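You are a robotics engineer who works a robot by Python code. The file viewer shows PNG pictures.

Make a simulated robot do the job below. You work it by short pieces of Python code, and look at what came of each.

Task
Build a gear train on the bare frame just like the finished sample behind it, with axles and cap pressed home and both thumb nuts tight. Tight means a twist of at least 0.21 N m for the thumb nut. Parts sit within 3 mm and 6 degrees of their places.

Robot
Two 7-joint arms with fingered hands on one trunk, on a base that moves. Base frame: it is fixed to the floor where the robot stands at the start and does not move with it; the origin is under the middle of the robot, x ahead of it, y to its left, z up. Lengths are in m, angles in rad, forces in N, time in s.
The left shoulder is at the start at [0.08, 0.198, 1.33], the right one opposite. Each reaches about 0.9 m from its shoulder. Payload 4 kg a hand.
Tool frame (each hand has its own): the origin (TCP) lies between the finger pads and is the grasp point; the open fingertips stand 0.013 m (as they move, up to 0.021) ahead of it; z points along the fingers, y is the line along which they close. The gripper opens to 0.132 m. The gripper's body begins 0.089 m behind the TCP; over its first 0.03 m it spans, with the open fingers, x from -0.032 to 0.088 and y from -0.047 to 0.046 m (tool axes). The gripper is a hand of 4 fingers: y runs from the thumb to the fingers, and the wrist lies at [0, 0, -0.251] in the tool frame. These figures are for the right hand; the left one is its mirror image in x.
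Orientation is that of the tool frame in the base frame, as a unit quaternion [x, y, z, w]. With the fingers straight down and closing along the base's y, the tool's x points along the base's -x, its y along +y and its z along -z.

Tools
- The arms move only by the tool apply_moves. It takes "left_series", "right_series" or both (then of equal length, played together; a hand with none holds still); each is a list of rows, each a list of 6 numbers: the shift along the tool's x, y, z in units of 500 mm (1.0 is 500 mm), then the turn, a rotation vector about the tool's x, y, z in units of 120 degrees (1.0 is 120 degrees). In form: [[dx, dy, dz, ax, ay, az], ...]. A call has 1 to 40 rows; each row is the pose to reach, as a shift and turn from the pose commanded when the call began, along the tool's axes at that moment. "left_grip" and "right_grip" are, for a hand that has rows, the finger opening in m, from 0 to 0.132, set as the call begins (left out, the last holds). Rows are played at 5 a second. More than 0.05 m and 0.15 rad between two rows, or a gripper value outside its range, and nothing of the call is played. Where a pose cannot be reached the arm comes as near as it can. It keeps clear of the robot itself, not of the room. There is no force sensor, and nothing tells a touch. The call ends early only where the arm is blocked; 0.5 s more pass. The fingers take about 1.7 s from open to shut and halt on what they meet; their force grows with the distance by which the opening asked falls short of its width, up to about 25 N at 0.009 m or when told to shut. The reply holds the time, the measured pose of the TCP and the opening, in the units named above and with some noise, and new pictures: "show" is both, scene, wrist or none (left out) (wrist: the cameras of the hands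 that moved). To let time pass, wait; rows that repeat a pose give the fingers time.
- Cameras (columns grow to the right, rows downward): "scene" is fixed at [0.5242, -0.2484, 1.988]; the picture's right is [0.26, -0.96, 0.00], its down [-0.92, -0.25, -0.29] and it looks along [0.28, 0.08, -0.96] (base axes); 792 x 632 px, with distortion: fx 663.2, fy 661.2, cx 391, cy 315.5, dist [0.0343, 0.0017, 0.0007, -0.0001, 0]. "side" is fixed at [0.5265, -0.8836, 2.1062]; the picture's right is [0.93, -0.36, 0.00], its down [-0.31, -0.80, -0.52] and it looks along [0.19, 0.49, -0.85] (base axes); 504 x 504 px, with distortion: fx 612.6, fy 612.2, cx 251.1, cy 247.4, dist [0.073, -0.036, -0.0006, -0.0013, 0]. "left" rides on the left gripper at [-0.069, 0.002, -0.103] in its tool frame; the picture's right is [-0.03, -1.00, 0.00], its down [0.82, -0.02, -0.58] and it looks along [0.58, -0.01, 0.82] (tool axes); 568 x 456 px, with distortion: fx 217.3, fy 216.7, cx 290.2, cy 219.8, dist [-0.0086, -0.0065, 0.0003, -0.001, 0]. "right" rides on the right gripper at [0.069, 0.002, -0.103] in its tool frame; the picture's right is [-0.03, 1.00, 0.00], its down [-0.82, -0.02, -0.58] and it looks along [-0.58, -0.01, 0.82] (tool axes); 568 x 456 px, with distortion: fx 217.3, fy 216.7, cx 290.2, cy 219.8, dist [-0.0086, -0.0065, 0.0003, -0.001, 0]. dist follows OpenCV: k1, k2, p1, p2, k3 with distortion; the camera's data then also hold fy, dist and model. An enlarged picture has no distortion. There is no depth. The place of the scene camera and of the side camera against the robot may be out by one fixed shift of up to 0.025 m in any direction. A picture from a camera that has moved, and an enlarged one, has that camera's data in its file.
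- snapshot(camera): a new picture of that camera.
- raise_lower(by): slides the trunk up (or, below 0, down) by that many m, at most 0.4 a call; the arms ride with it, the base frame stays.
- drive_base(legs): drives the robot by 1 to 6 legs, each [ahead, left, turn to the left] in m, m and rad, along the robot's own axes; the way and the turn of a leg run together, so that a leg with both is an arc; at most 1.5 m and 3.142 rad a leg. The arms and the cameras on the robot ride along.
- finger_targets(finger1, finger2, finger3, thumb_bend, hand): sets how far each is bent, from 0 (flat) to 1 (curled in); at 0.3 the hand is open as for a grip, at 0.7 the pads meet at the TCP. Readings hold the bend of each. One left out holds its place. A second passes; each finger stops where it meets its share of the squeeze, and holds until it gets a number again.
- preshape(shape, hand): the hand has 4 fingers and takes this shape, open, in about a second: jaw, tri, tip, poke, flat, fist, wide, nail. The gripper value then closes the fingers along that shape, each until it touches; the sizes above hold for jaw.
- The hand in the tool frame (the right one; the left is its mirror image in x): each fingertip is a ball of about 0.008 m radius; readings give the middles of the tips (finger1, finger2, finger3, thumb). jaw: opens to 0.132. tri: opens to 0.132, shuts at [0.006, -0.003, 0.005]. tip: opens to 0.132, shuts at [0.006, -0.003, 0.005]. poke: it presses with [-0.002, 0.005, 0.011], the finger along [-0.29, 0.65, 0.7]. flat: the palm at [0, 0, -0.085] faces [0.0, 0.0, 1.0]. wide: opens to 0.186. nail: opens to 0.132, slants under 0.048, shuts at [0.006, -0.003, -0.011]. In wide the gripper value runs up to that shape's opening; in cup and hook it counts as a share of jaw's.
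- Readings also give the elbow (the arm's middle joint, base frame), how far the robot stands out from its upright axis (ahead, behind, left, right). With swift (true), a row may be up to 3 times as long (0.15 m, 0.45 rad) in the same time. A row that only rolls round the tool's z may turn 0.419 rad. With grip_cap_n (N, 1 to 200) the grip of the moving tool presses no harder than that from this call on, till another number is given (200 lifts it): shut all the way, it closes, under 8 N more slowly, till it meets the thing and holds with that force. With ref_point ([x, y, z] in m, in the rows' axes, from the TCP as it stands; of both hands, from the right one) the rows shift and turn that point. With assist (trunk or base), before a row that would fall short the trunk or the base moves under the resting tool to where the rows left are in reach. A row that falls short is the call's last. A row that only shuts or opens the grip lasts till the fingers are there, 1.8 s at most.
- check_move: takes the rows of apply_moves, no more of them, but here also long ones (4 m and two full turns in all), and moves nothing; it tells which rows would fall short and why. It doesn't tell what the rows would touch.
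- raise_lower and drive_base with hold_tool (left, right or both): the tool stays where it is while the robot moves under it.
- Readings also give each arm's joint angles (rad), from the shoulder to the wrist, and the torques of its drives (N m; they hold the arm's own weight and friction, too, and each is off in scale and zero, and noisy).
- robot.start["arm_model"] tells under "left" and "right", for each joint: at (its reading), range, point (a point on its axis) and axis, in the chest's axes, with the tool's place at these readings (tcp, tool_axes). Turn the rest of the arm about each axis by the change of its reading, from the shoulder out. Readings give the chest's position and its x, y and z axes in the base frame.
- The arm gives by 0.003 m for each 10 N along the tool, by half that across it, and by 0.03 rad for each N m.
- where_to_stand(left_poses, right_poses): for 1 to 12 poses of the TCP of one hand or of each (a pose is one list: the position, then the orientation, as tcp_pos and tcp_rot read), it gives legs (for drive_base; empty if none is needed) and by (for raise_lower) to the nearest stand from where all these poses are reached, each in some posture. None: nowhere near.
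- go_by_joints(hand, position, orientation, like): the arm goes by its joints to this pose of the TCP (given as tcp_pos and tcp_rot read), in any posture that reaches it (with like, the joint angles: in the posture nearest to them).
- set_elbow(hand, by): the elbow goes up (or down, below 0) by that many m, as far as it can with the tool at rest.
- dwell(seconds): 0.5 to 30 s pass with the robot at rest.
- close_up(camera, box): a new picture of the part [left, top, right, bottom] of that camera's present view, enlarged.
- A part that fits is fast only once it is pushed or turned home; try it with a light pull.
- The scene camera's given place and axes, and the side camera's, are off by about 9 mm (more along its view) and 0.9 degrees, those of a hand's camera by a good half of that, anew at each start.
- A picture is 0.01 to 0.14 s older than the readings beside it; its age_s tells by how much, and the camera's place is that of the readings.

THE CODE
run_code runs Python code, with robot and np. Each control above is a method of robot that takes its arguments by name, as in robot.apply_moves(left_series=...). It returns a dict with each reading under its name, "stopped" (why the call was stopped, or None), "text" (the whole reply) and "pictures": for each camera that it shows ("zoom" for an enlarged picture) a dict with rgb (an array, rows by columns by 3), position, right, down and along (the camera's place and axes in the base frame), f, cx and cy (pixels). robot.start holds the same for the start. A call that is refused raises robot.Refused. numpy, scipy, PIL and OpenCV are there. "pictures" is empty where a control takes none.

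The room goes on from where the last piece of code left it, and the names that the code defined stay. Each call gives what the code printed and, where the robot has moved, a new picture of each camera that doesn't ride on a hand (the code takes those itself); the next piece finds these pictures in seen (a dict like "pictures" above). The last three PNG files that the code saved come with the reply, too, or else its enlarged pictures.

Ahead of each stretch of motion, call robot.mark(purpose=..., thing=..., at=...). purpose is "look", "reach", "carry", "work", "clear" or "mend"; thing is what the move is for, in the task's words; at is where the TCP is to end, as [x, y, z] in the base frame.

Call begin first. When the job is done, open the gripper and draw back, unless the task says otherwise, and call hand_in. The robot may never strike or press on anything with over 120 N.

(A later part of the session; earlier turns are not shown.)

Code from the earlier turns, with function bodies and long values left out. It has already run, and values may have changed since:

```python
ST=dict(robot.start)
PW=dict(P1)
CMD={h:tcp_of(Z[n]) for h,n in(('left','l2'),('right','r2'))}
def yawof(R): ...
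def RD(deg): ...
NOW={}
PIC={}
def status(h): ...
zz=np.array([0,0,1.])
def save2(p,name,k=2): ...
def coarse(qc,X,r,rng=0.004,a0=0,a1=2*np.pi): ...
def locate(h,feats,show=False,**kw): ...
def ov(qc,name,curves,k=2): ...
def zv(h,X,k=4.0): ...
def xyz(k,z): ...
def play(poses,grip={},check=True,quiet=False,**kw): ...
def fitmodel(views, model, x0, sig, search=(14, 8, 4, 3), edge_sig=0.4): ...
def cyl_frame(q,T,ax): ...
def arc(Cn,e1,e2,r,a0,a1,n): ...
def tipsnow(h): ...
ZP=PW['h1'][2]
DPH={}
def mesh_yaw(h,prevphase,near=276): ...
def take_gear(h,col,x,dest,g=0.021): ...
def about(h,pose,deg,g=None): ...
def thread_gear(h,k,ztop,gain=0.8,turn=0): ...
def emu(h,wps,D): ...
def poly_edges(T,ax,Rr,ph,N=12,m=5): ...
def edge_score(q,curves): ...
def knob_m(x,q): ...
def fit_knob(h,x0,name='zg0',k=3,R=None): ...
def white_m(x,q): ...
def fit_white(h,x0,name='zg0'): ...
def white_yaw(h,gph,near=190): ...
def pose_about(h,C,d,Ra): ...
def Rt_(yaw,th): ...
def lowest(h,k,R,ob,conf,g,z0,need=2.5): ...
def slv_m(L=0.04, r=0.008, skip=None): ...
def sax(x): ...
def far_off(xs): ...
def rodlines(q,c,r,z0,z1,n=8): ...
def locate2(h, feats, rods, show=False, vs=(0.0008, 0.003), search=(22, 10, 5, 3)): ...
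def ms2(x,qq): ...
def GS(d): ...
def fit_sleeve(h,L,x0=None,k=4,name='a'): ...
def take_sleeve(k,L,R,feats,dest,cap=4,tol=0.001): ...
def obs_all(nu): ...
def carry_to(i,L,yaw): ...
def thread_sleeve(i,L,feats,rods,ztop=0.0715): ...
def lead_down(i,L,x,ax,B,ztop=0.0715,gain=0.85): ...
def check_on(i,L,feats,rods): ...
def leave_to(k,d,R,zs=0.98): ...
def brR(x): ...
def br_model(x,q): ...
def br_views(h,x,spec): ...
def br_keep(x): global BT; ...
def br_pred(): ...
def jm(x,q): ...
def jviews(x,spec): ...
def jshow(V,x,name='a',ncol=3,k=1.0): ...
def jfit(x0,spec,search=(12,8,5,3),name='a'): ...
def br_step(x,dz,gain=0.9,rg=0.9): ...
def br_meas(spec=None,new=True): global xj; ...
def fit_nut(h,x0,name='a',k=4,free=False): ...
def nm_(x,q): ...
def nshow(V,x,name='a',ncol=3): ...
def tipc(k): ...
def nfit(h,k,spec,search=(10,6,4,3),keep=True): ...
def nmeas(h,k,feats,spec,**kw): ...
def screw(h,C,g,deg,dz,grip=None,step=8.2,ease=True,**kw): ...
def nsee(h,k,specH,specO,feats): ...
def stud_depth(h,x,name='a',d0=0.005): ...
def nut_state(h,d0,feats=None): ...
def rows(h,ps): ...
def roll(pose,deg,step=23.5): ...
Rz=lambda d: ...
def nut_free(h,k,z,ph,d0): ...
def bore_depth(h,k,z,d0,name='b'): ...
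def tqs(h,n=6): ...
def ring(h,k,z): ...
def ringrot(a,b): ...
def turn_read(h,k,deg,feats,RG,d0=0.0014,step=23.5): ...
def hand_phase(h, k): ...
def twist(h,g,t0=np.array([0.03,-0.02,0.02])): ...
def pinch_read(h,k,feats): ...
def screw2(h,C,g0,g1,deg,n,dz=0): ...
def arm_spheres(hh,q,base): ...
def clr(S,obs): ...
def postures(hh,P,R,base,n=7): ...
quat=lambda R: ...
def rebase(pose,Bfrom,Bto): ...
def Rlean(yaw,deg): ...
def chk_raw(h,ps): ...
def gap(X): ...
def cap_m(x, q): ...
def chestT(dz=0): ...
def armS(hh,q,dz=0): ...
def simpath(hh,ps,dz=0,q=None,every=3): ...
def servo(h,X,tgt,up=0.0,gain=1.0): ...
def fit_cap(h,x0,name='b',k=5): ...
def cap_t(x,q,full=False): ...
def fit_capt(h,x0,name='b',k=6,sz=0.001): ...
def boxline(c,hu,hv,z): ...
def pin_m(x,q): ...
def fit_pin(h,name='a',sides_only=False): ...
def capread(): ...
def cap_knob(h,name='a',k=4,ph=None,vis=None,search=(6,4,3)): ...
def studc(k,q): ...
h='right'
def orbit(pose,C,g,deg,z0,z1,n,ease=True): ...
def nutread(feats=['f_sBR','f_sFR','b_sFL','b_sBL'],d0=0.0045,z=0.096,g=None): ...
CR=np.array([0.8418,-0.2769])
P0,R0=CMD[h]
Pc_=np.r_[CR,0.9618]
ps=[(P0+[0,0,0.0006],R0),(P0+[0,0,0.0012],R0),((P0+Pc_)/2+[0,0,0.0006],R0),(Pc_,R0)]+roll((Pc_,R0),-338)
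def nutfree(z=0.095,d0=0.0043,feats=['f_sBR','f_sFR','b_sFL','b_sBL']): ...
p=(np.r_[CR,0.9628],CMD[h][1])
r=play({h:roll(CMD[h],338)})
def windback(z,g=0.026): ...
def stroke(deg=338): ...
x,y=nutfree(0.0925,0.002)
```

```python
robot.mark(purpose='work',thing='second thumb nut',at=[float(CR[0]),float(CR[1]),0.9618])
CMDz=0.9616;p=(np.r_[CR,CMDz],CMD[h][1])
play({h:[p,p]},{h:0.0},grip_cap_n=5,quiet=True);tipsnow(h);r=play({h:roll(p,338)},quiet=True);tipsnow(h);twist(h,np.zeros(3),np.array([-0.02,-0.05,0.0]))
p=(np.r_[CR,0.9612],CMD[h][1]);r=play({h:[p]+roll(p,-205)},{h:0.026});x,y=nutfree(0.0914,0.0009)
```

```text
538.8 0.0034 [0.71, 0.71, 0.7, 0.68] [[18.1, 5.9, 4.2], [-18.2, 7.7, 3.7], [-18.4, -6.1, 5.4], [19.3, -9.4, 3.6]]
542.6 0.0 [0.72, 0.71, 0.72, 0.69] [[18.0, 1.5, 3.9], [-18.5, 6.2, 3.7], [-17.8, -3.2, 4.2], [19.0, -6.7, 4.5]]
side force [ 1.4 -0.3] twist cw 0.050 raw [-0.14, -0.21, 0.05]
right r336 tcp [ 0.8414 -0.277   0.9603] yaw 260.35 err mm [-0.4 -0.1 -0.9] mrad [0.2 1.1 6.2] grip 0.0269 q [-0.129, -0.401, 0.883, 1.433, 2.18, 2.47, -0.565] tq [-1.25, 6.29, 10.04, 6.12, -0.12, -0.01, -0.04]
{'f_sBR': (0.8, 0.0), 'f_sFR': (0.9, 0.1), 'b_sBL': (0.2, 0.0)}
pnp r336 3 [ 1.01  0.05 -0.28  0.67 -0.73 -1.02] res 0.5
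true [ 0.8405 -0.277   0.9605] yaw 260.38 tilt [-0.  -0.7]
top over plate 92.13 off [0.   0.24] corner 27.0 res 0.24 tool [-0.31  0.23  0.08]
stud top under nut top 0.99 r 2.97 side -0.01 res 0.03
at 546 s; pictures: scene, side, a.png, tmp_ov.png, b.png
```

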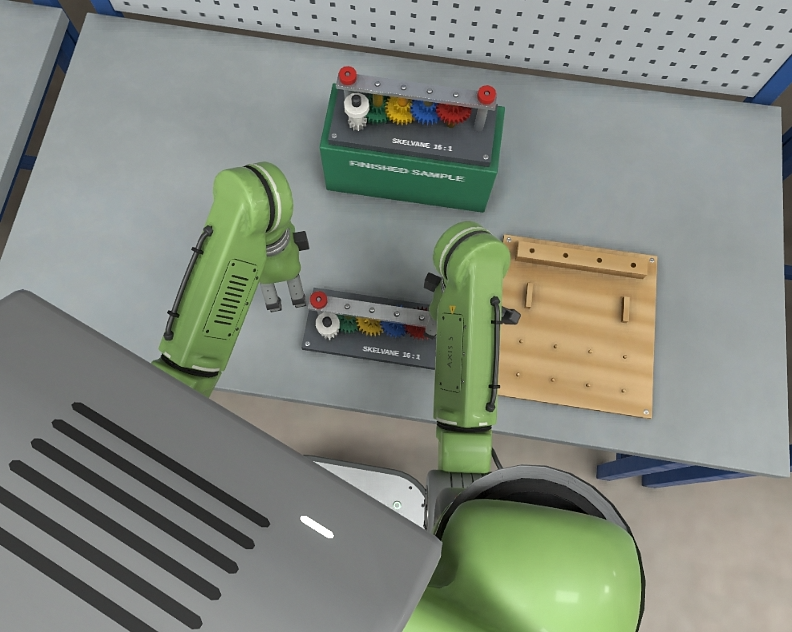

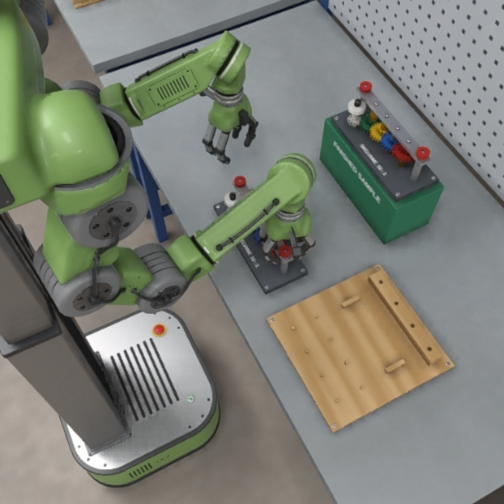

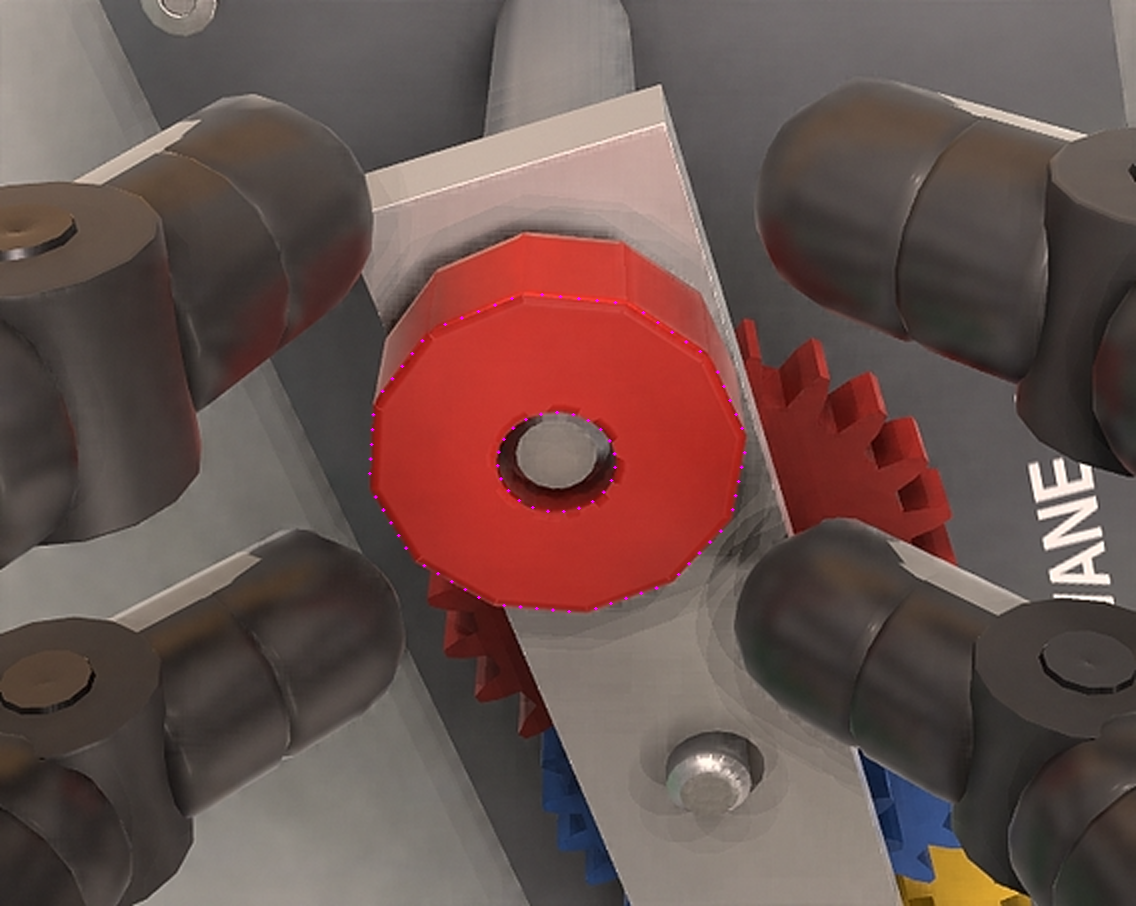

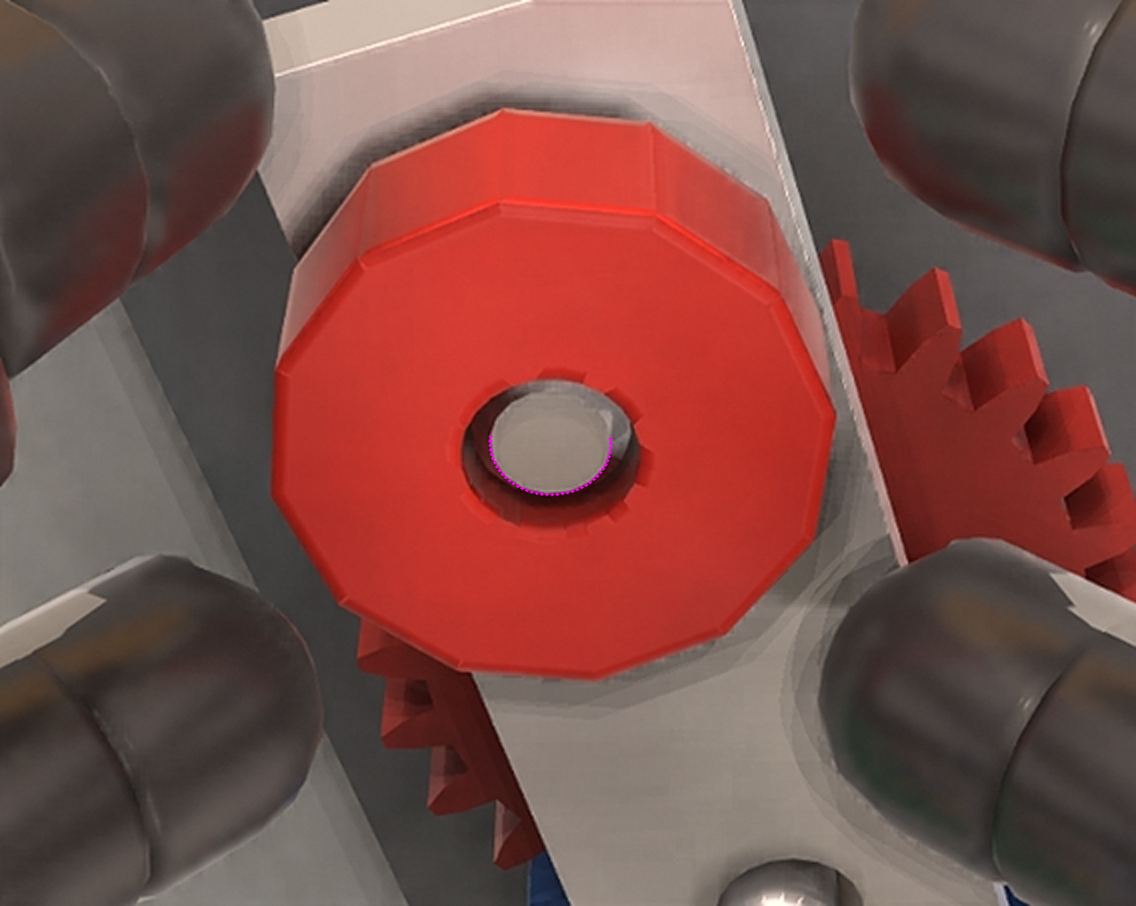

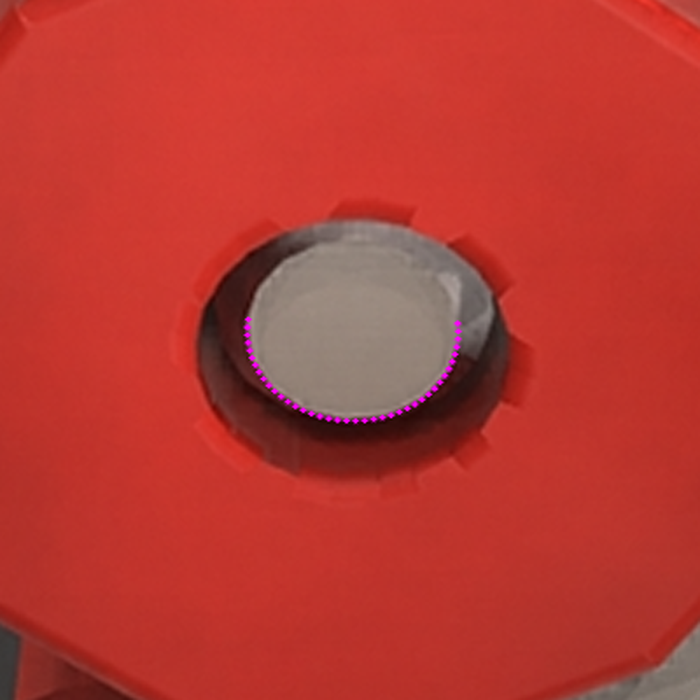

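```python
robot.mark(purpose='work',thing='second thumb nut',at=[float(CR[0]),float(CR[1]),0.9610])
p=(np.r_[CR,0.9610],CMD[h][1])
play({h:[p,p]},{h:0.0},grip_cap_n=5,quiet=True);tipsnow(h);r=play({h:roll(p,155)});tipsnow(h);twist(h,np.zeros(3),np.array([-0.02,-0.05,0.0]))
x,y=nutfree(0.0912,0.0005,feats=['f_sBR','f_sFR','f_sBL','b_sBL','b_sFL'])
save2(PIC[h],'c')
```

```text
548.6 0.0013 [0.7, 0.7, 0.7, 0.69] [[17.9, 8.6, 4.5], [-17.5, 7.2, 5.1], [-17.4, -8.2, 5.8], [18.6, -7.7, 5.0]]
right r338 tcp [ 0.8405 -0.2787  0.96  ] yaw 104.98 err mm [-1.3 -1.8 -1. ] mrad [ 0.3  2.2 -0.3] grip 0.0 q [-0.127, -0.127, 0.37, 1.785, 1.955, 2.745, 1.918] tq [-0.13, 7.08, 9.36, 6.28, -0.3, -0.22, 0.05]
550.7 0.0 [0.71, 0.7, 0.71, 0.7] [[17.8, 5.5, 3.8], [-17.8, 6.5, 4.5], [-17.4, -4.7, 4.6], [19.6, -6.7, 5.6]]
side force [-0.3 -1.2] twist cw 0.050 raw [-0.3, -0.22, 0.05]
{'f_sFR': (0.9, -1.3), 'b_sBL': (0.8, -1.2)}
pnp r338 2 [-0.47 -0.7  -0.97  1.86 -0.33  0.66] res 0.1
true [ 0.8397 -0.2775  0.9603] yaw 104.94 tilt [-2.6  2.1]
top over plate 91.11 off [ 0.48 -0.78] corner 16.6 res 0.27 tool [-0.44  0.98  0.89]
stud top under nut top 0.79 r 3.04 side -0.00 res 0.03
at 551 s; pictures: scene, side, tmp_ov.png, b.png, c.png
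```

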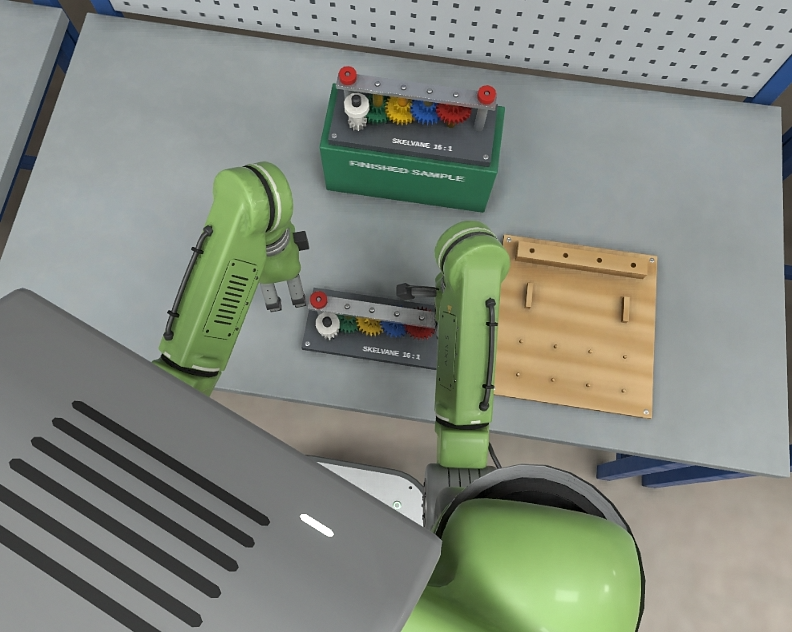

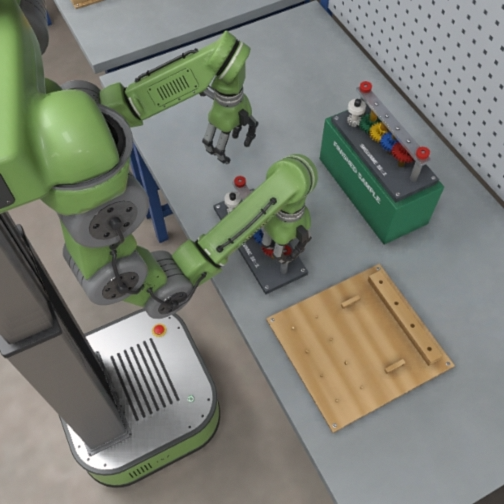

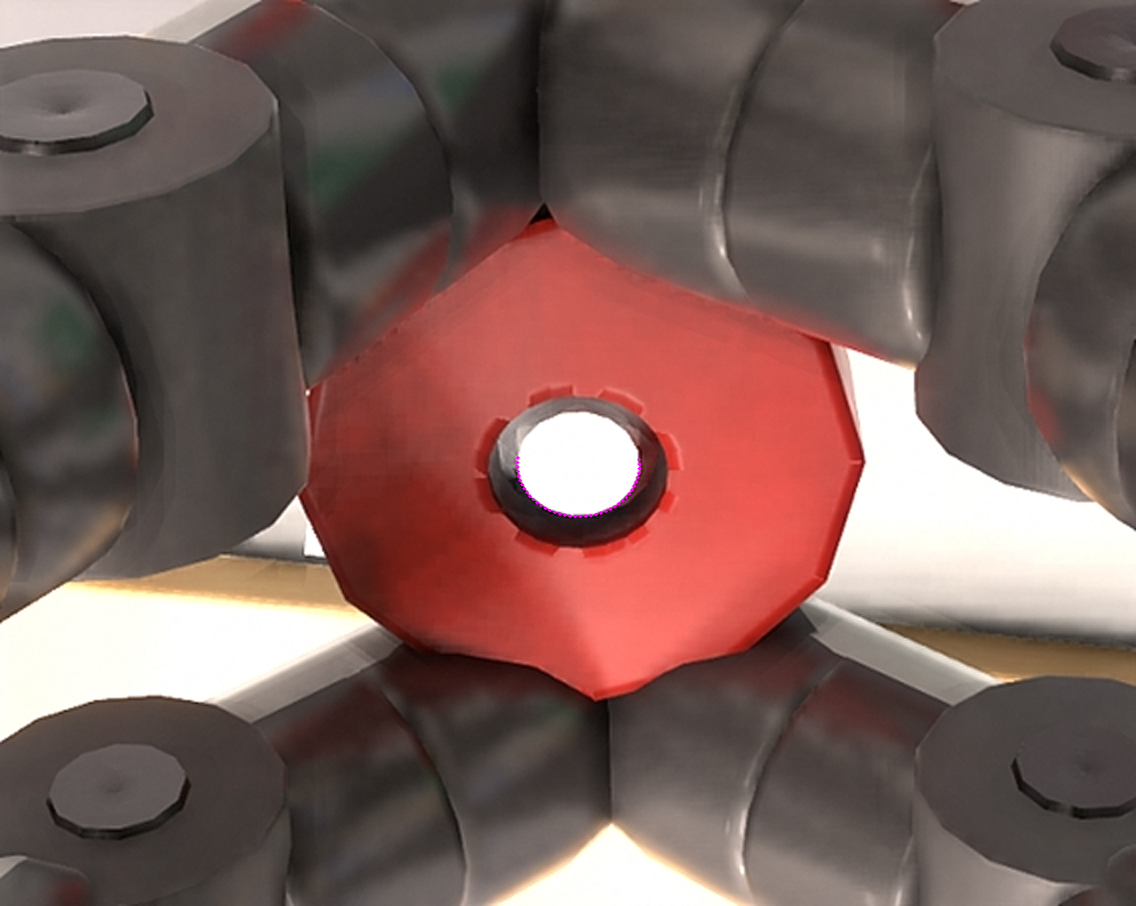

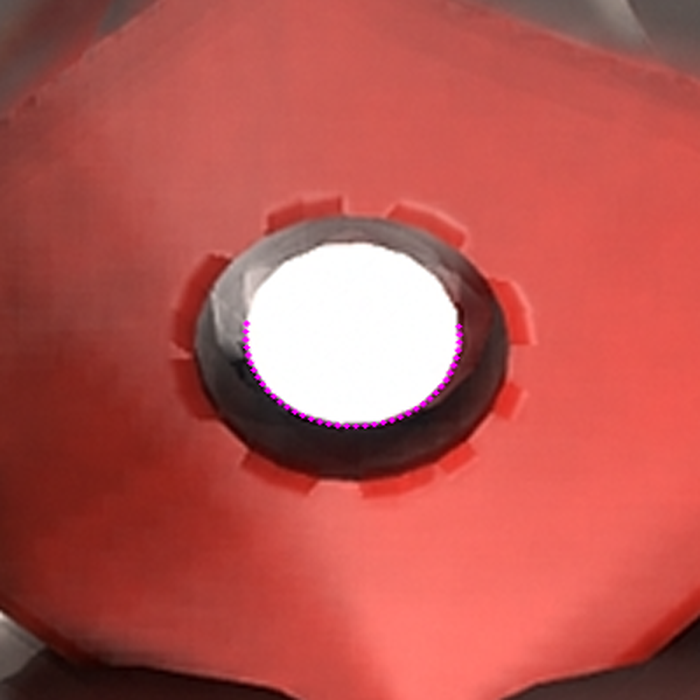

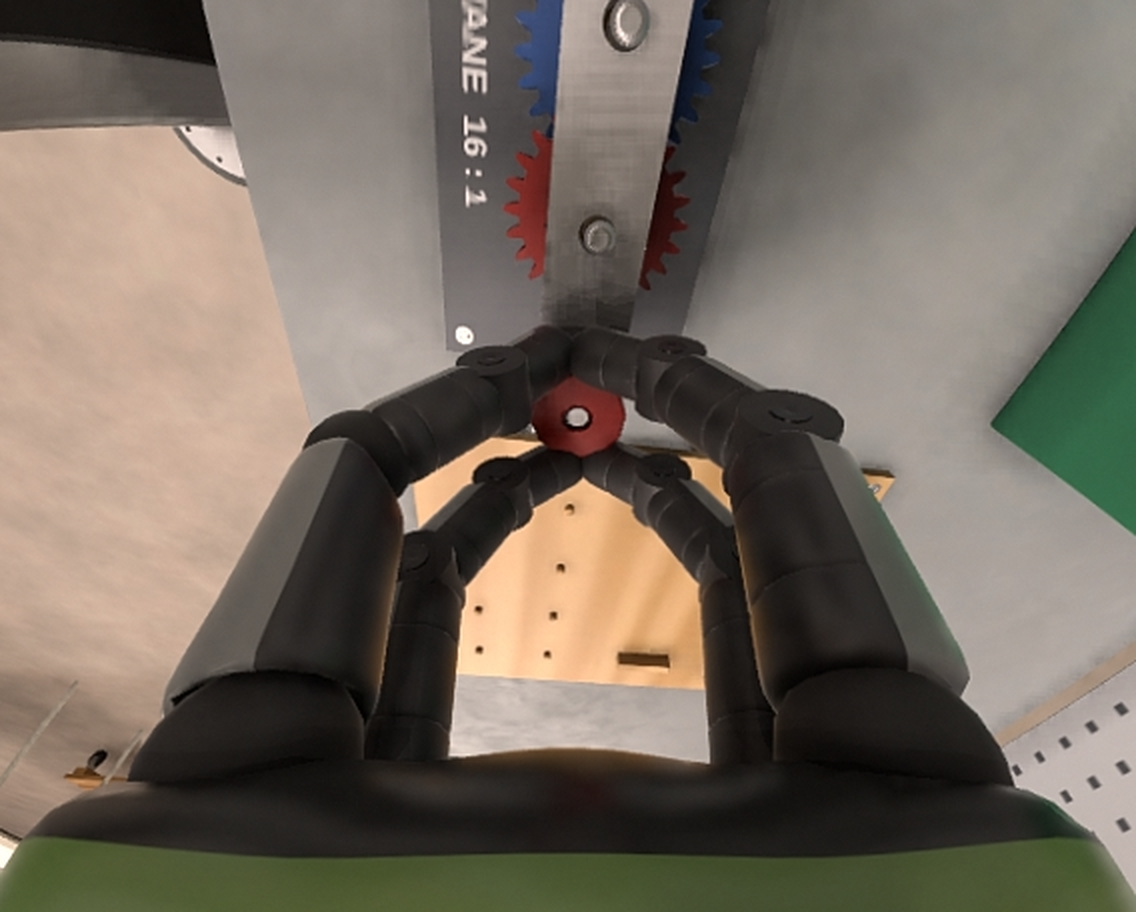

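```python
gP=np.array([0.0178,0.0004,0.0]);P0,R0=CMD[h];R1=RD(123.3);P1=np.r_[CR,0]-R1@gP;P1[2]=0.9604
Rm=Rz(6)@R0;Rm2=Rz(12)@R0
ps=[(P0,R0),(P0,R0),(P0+(P1-P0)*0.2,Rm),(P0+(P1-P0)*0.65,Rm2),(P1,R1)]
robot.mark(purpose='work',thing='second thumb nut',at=[float(t) for t in P1])
r=play({h:ps},{h:0.038});tipsnow(h)
T0=np.array(ST['right_joint torques'][4:]);print(T0)
x,y=nutfree(0.091,0.0005,feats=['f_sBR','f_sFR','f_sBL','b_sBL','b_sFL'])
```

```text
right r339 tcp [ 0.85   -0.2918  0.9599] yaw 123.26 err mm [-1.3  0.2 -0.5] mrad [ 4.   1.  -0.8] grip 0.0383 q [-0.077, -0.143, 0.431, 1.726, 1.993, 2.704, 1.588] tq [-0.53, 6.83, 8.63, 6.39, 0.02, -0.11, 0.06]
552.7 0.0383 [0.59, 0.58, 0.58, 0.59] [[18.1, 27.3, 5.4], [-17.6, 27.7, 5.6], [-17.4, -26.6, 5.0], [18.3, -27.6, 5.7]]
[ 0.02 -0.11  0.06]
{'f_sBR': (0.6, 1.4), 'f_sFR': (0.9, 1.4), 'b_sFL': (0.8, 1.8)}
pnp r339 3 [-1.17  0.43 -0.13 -1.7  -0.37 -1.59] res 0.6
true [ 0.8492 -0.2929  0.9604] yaw 123.32 tilt [-1.2  1.9]
top over plate 91.48 off [0.28 0.16] corner 16.9 res 0.23 tool [18.18  1.67  0.67]
stud top under nut top 0.45 r 3.00 side 0.00 res 0.02
at 553 s; pictures: scene, side, a.png, tmp_ov.png, b.png
```

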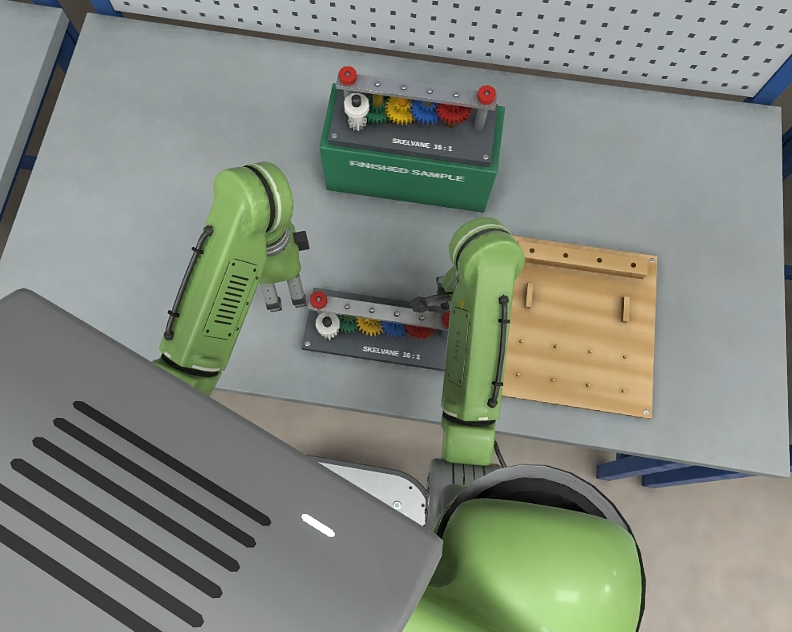

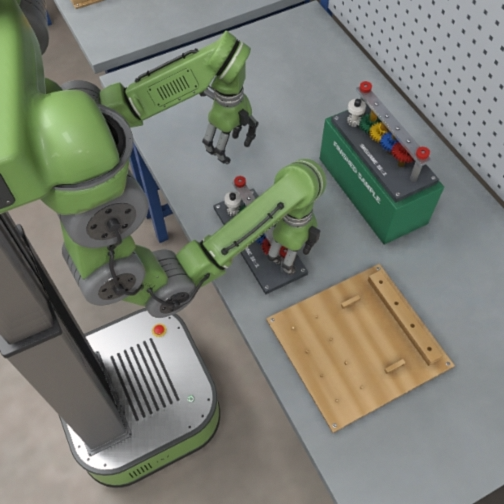

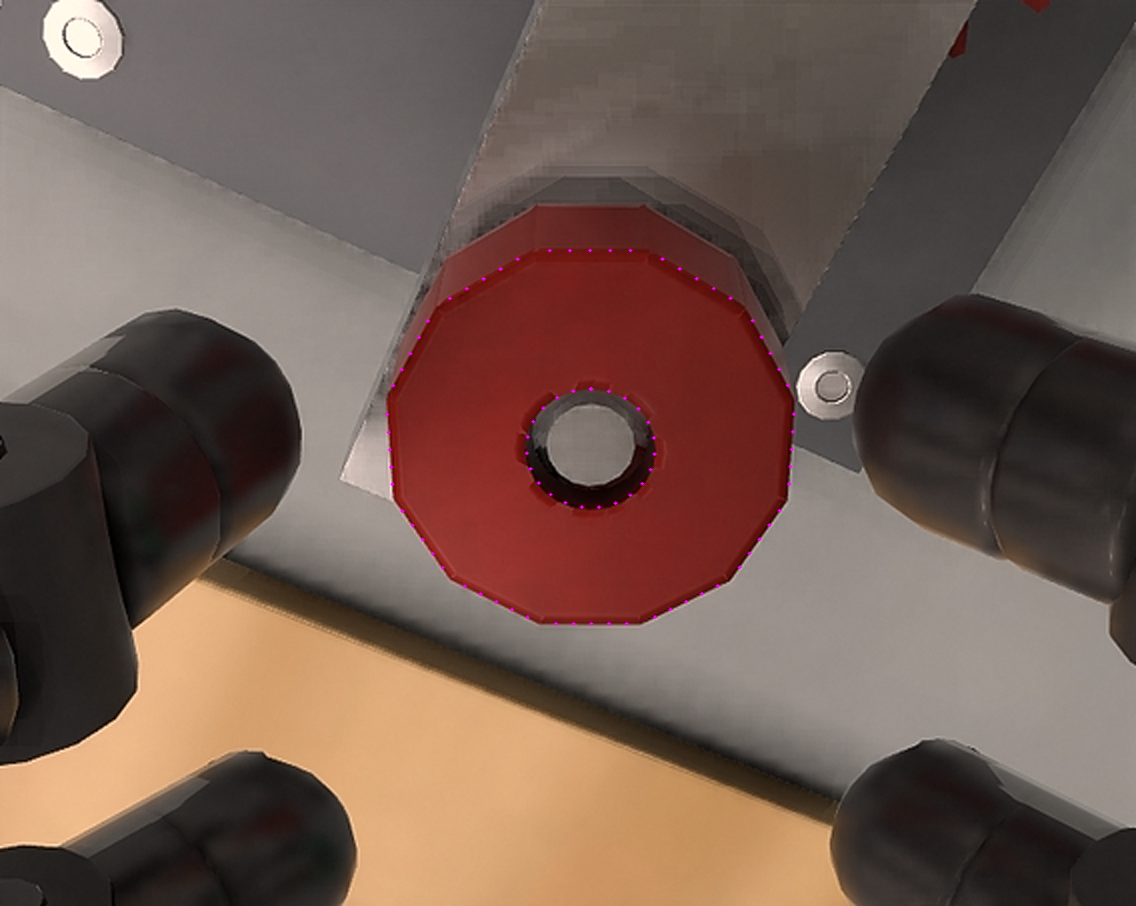

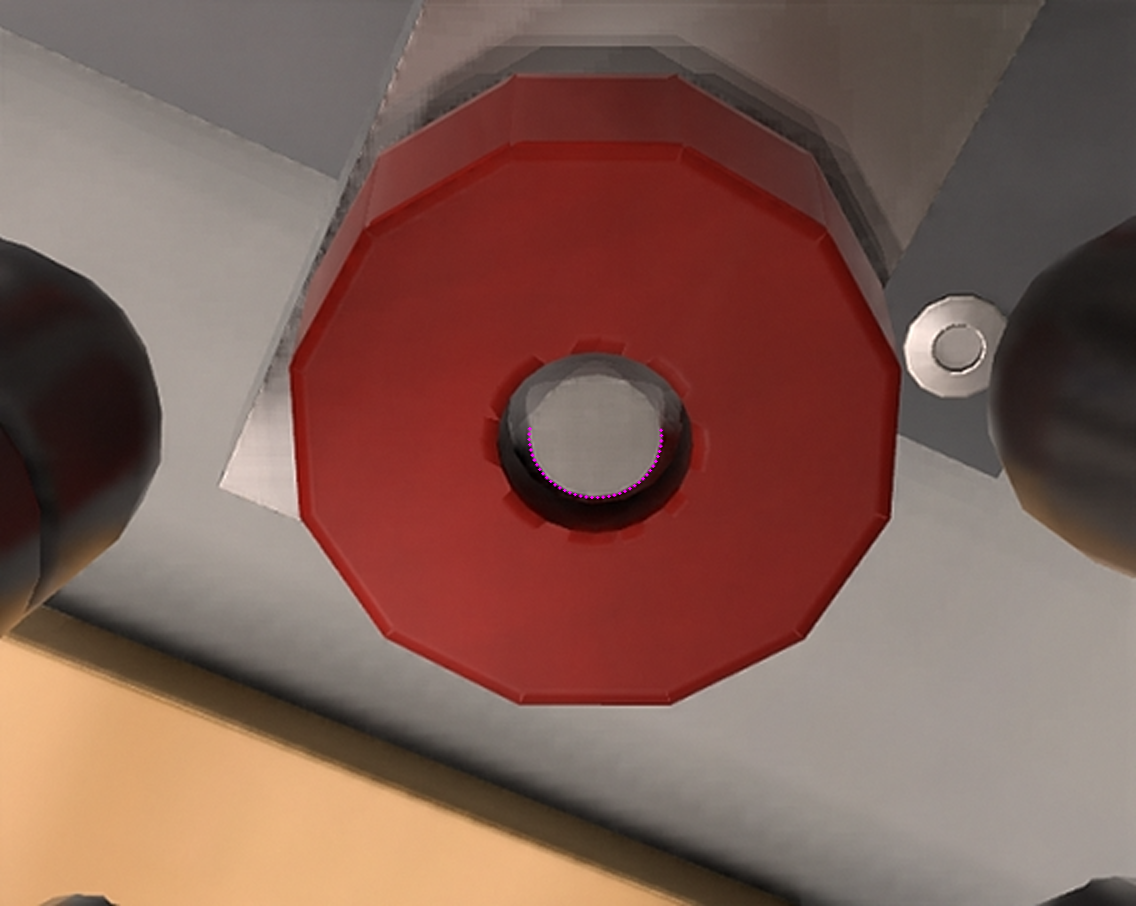

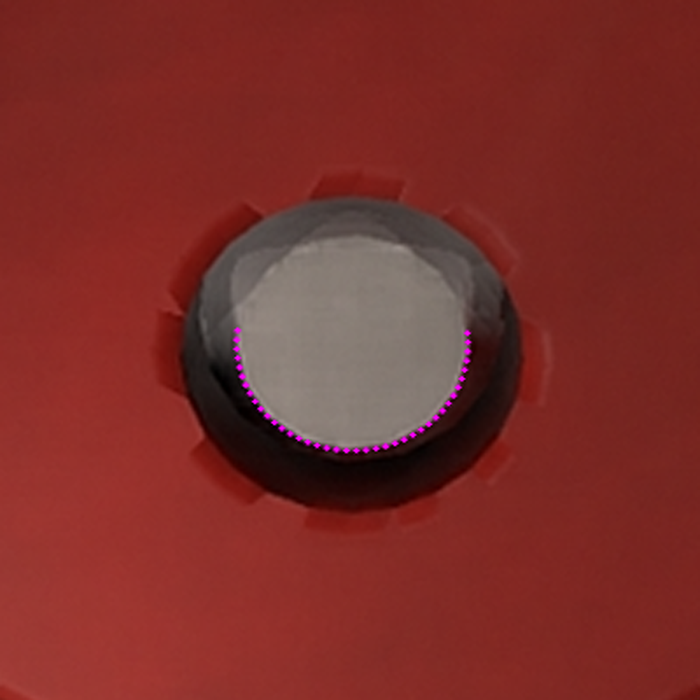

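```python
P0,R0=CMD[h];p=(P0+R0@np.array([-0.0002,0.0008,0.0007]),R0)
robot.mark(purpose='work',thing='second thumb nut',at=[float(t) for t in p[0]])
r=play({h:[p,p,p,p]},{h:0.0},grip_cap_n=200);tipsnow(h)
DPH[h]=np.radians(0)+(16.9-yawof(NOW[h][1]))
T0=np.array([0.0,-0.08,0.02])
def pread():
    locate(h,['f_sFR','b_sFL','f_sBR']);tipsnow(h);yw=yawof(NOW[h][1]);X=xyz('postR',ZP+0.0912);q=zv(h,X,5);X=coarse(q,X,0.0043,0.002);best=None
    for ph in np.radians(yw+np.array([13,20,27,6])):
        R=NOW[h][1];E=poly_edges(X,zz,0.0141,ph);idx=[i for i,c in enumerate(E) if abs((c.mean(0)-X)@R[:,0])>0.006]
        def m(x,q):
            e1,e2,_=cyl_frame(q,x[:3],zz);E=poly_edges(x[:3],zz,0.0141,x[3],m=9);return [E[i] for i in idx]+[arc(x[:3],e1,e2,0.00435,0,2*np.pi,24)]
        x,e=fitmodel([q],m,np.r_[X,ph],np.array([0.001,0.001,0.002,0.12]),search=(8,5,3,3))
        if best is None or e<best[1]:best=(x,e,m(x,q))
    x,e,c=best;ov(q,'a',[np.vstack(c)])
    print('yaw %.1f corner %.1f dph %.1f res %.2f'%(yw,np.degrees(x[3])%30,(np.degrees(x[3])-yw)%30,e),'tool',(NOW[h][1].T@(x[:3]-NOW[h][0])*1000).round(2),'top %.2f'%((x[2]-ZP)*1000))
    return x,twist(h,gP,T0)
x,tw=pread()
```

```text
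right r340 tcp [ 0.8504 -0.2936  0.959 ] yaw 123.05 err mm [-1.6 -1.9 -0.7] mrad [ 1.2  0.9 -4.4] grip 0.0208 q [-0.079, -0.138, 0.422, 1.728, 2.0, 2.695, 1.599] tq [-0.17, 7.53, 9.13, 6.48, -0.06, 0.01, -0.05]
554.0 0.0208 [0.63, 0.67, 0.67, 0.62] [[18.8, 21.2, 5.2], [-17.6, 14.7, 4.7], [-17.9, -13.5, 4.9], [19.4, -19.4, 4.4]]
{'f_sFR': (0.6, -0.9), 'b_sFL': (0.4, -0.8)}
pnp r340 2 [ 0.12 -0.59 -0.83  1.33  0.65 -1.89] res 0.4
true [ 0.85   -0.2926  0.9592] yaw 123.16 tilt [-2.1  2. ]
554.0 0.0208 [0.63, 0.67, 0.67, 0.62] [[18.8, 21.2, 5.2], [-17.6, 14.7, 4.7], [-17.9, -13.5, 4.9], [19.4, -19.4, 4.4]]
yaw 123.2 corner 16.4 dph 13.2 res 0.24 tool [18.28  0.9  -0.59] top 91.59
side force [-2.2 -0.6] twist cw -0.030 raw [-0.06, 0.01, -0.05]
at 554 s; pictures: scene, side, a.png
```

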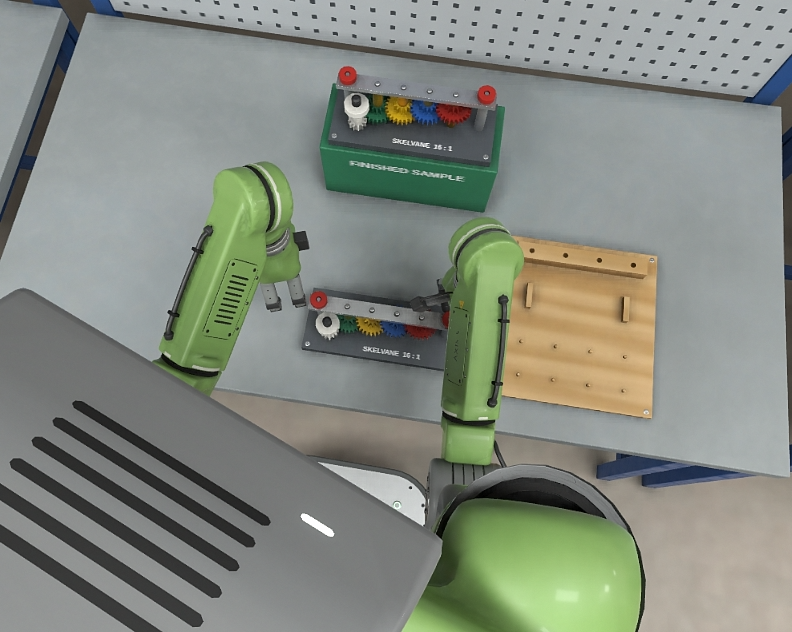

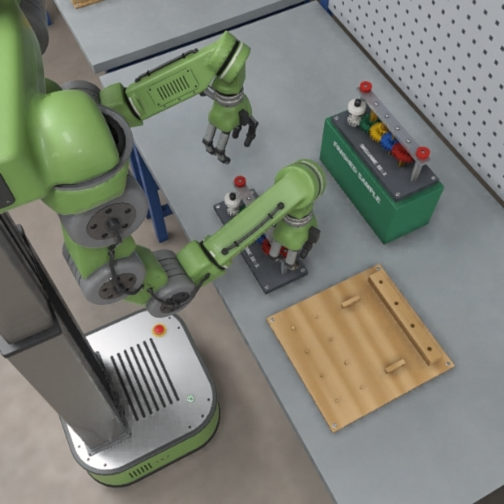

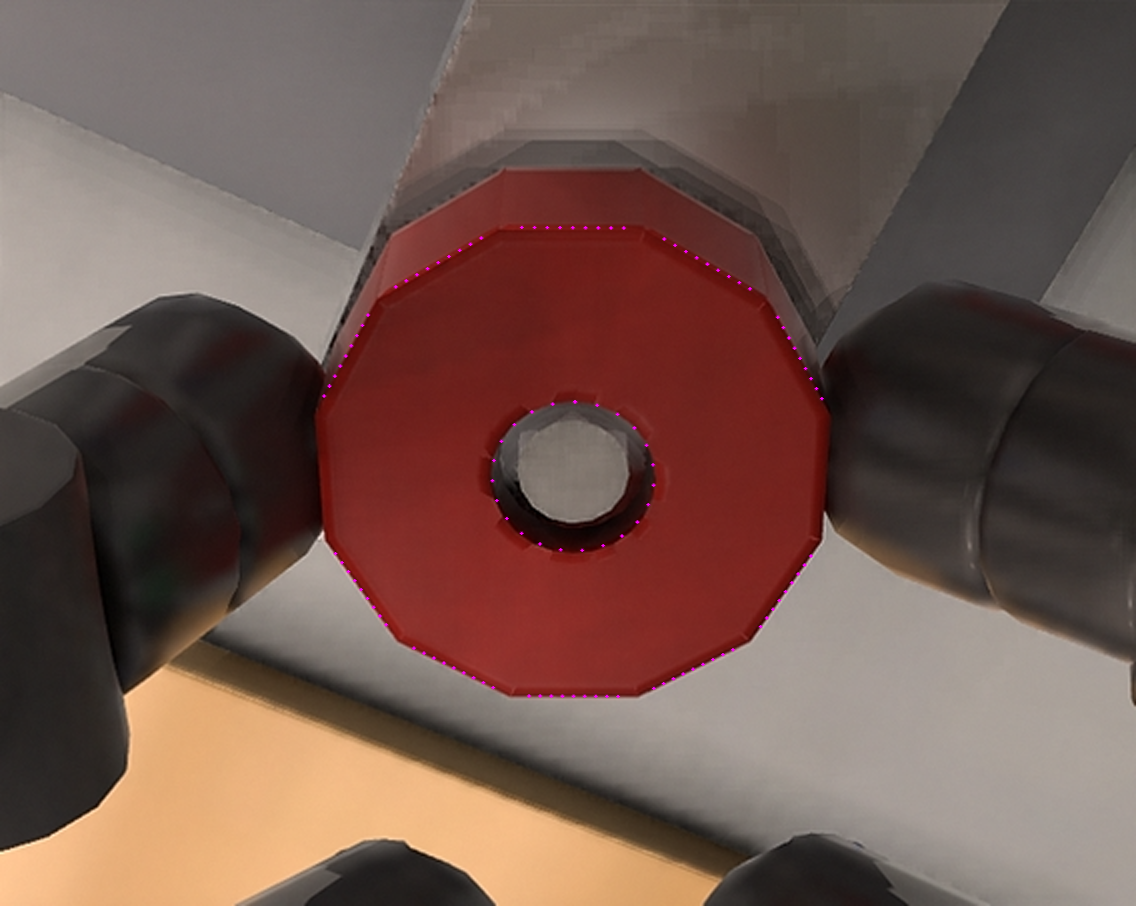

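```python
P0,R0=CMD[h];CT=(P0+R0@gP)[:2];ZT_=P0[2];print(CT)
robot.mark(purpose='work',thing='second thumb nut',at=[float(t) for t in P0])
r=play({h:[CMD[h]]*3+orbit(CMD[h],CT,gP,16,ZT_,ZT_,3,ease=False)});x,tw=pread()
```

```text
[ 0.8426 -0.2766]
right r341 tcp [ 0.8466 -0.2951  0.9585] yaw 107.68 err mm [-0.9 -1.4 -1.2] mrad [2.4 1.4 6.6] grip 0.0149 q [-0.075, -0.126, 0.375, 1.77, 1.974, 2.724, 1.84] tq [-0.88, 8.54, 9.48, 6.66, -0.23, 0.02, 0.16]
{'f_sFR': (1.6, -0.7), 'f_sBR': (1.6, -0.7)}
pnp r341 2 [-0.78 -0.55 -0.47  1.97 -2.23 -0.76] res 0.1
true [ 0.8453 -0.2945  0.9584] yaw 107.64 tilt [-4.1  3.7]
555.7 0.0149 [0.65, 0.71, 0.72, 0.63] [[17.9, 18.4, 4.0], [-18.1, 5.2, 4.5], [-18.3, -4.5, 4.8], [18.0, -17.8, 4.3]]
yaw 107.6 corner 4.4 dph 16.8 res 0.20 tool [18.17  0.86 -1.52] top 91.75
side force [-2.1 -0.9] twist cw 0.179 raw [-0.23, 0.02, 0.16]
at 556 s; pictures: scene, side, a.png
```

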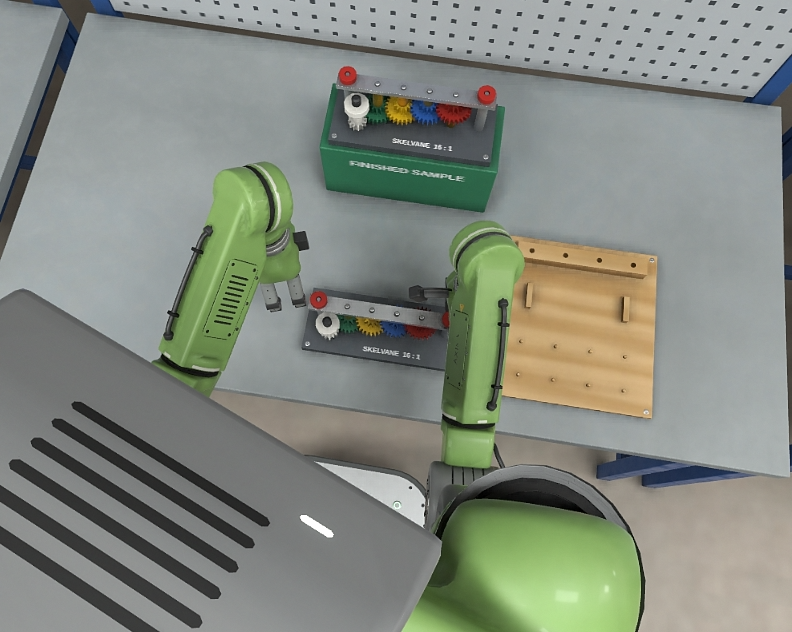

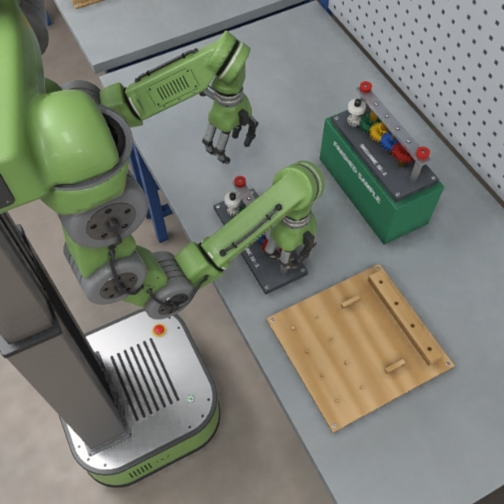

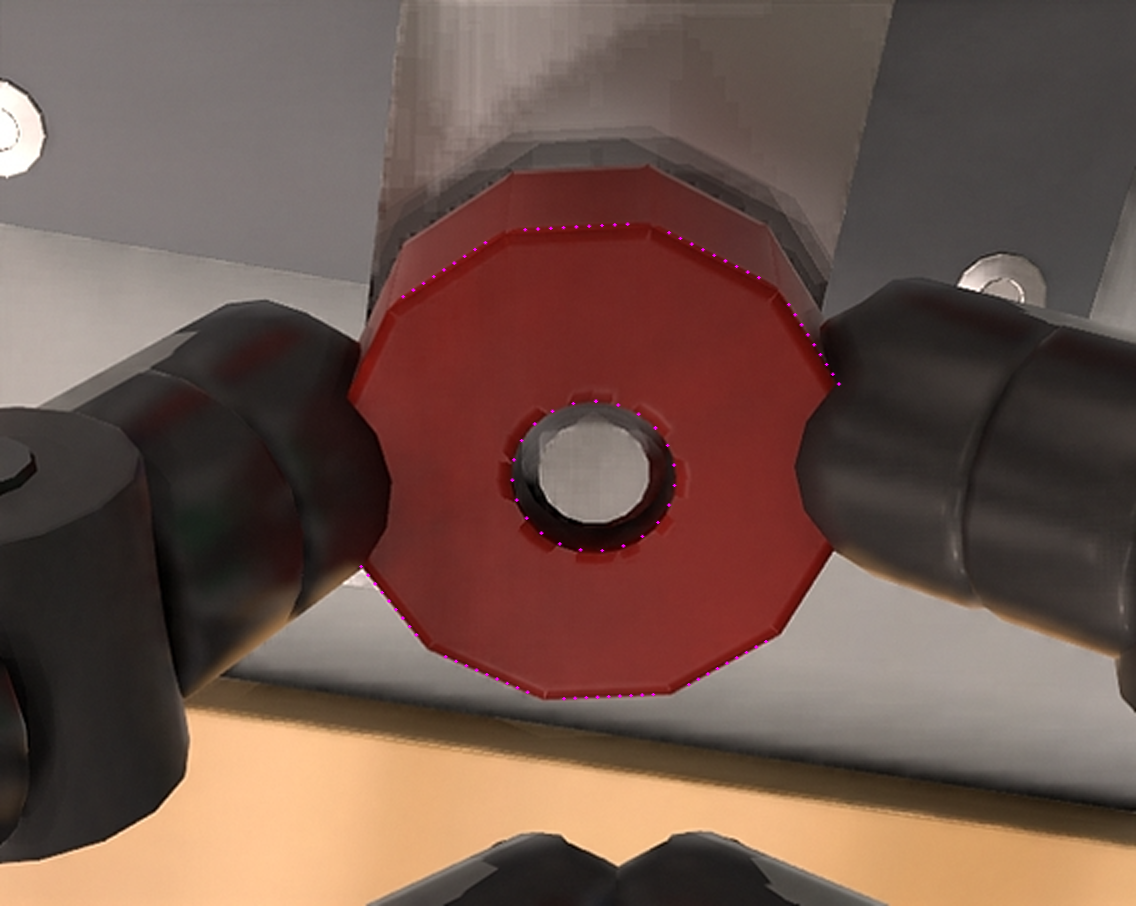

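```python
robot.mark(purpose='work',thing='second thumb nut',at=[float(t) for t in CMD[h][0]])
r=play({h:orbit(CMD[h],CT,gP,12,ZT_,ZT_,2,ease=False)});x,tw=pread()
```

```text
right r342 tcp [ 0.8432 -0.296   0.9594] yaw 95.62 err mm [-0.6 -1.7 -0.3] mrad [-1.   4.   5.7] grip 0.0149 q [-0.075, -0.117, 0.342, 1.803, 1.948, 2.752, 2.023] tq [0.4, 8.38, 9.2, 6.62, -0.34, -0.09, 0.2]
{'f_sFR': (1.5, -1.6), 'f_sBR': (2.0, -1.7)}
pnp r342 2 [-1.08 -1.19  0.21  2.73 -2.35 -1.95] res 0.2
true [ 0.8418 -0.295   0.9584] yaw 95.64 tilt [-7.2  1.5]
556.5 0.0149 [0.65, 0.71, 0.72, 0.63] [[17.9, 18.4, 4.0], [-18.1, 5.2, 4.5], [-18.3, -4.5, 4.8], [18.0, -17.8, 4.3]]
yaw 95.6 corner 23.2 dph 17.6 res 0.24 tool [18.15  0.79 -1.63] top 91.78
side force [-1.6 -1.3] twist cw 0.208 raw [-0.34, -0.09, 0.2]
at 556 s; pictures: scene, side, a.png
```

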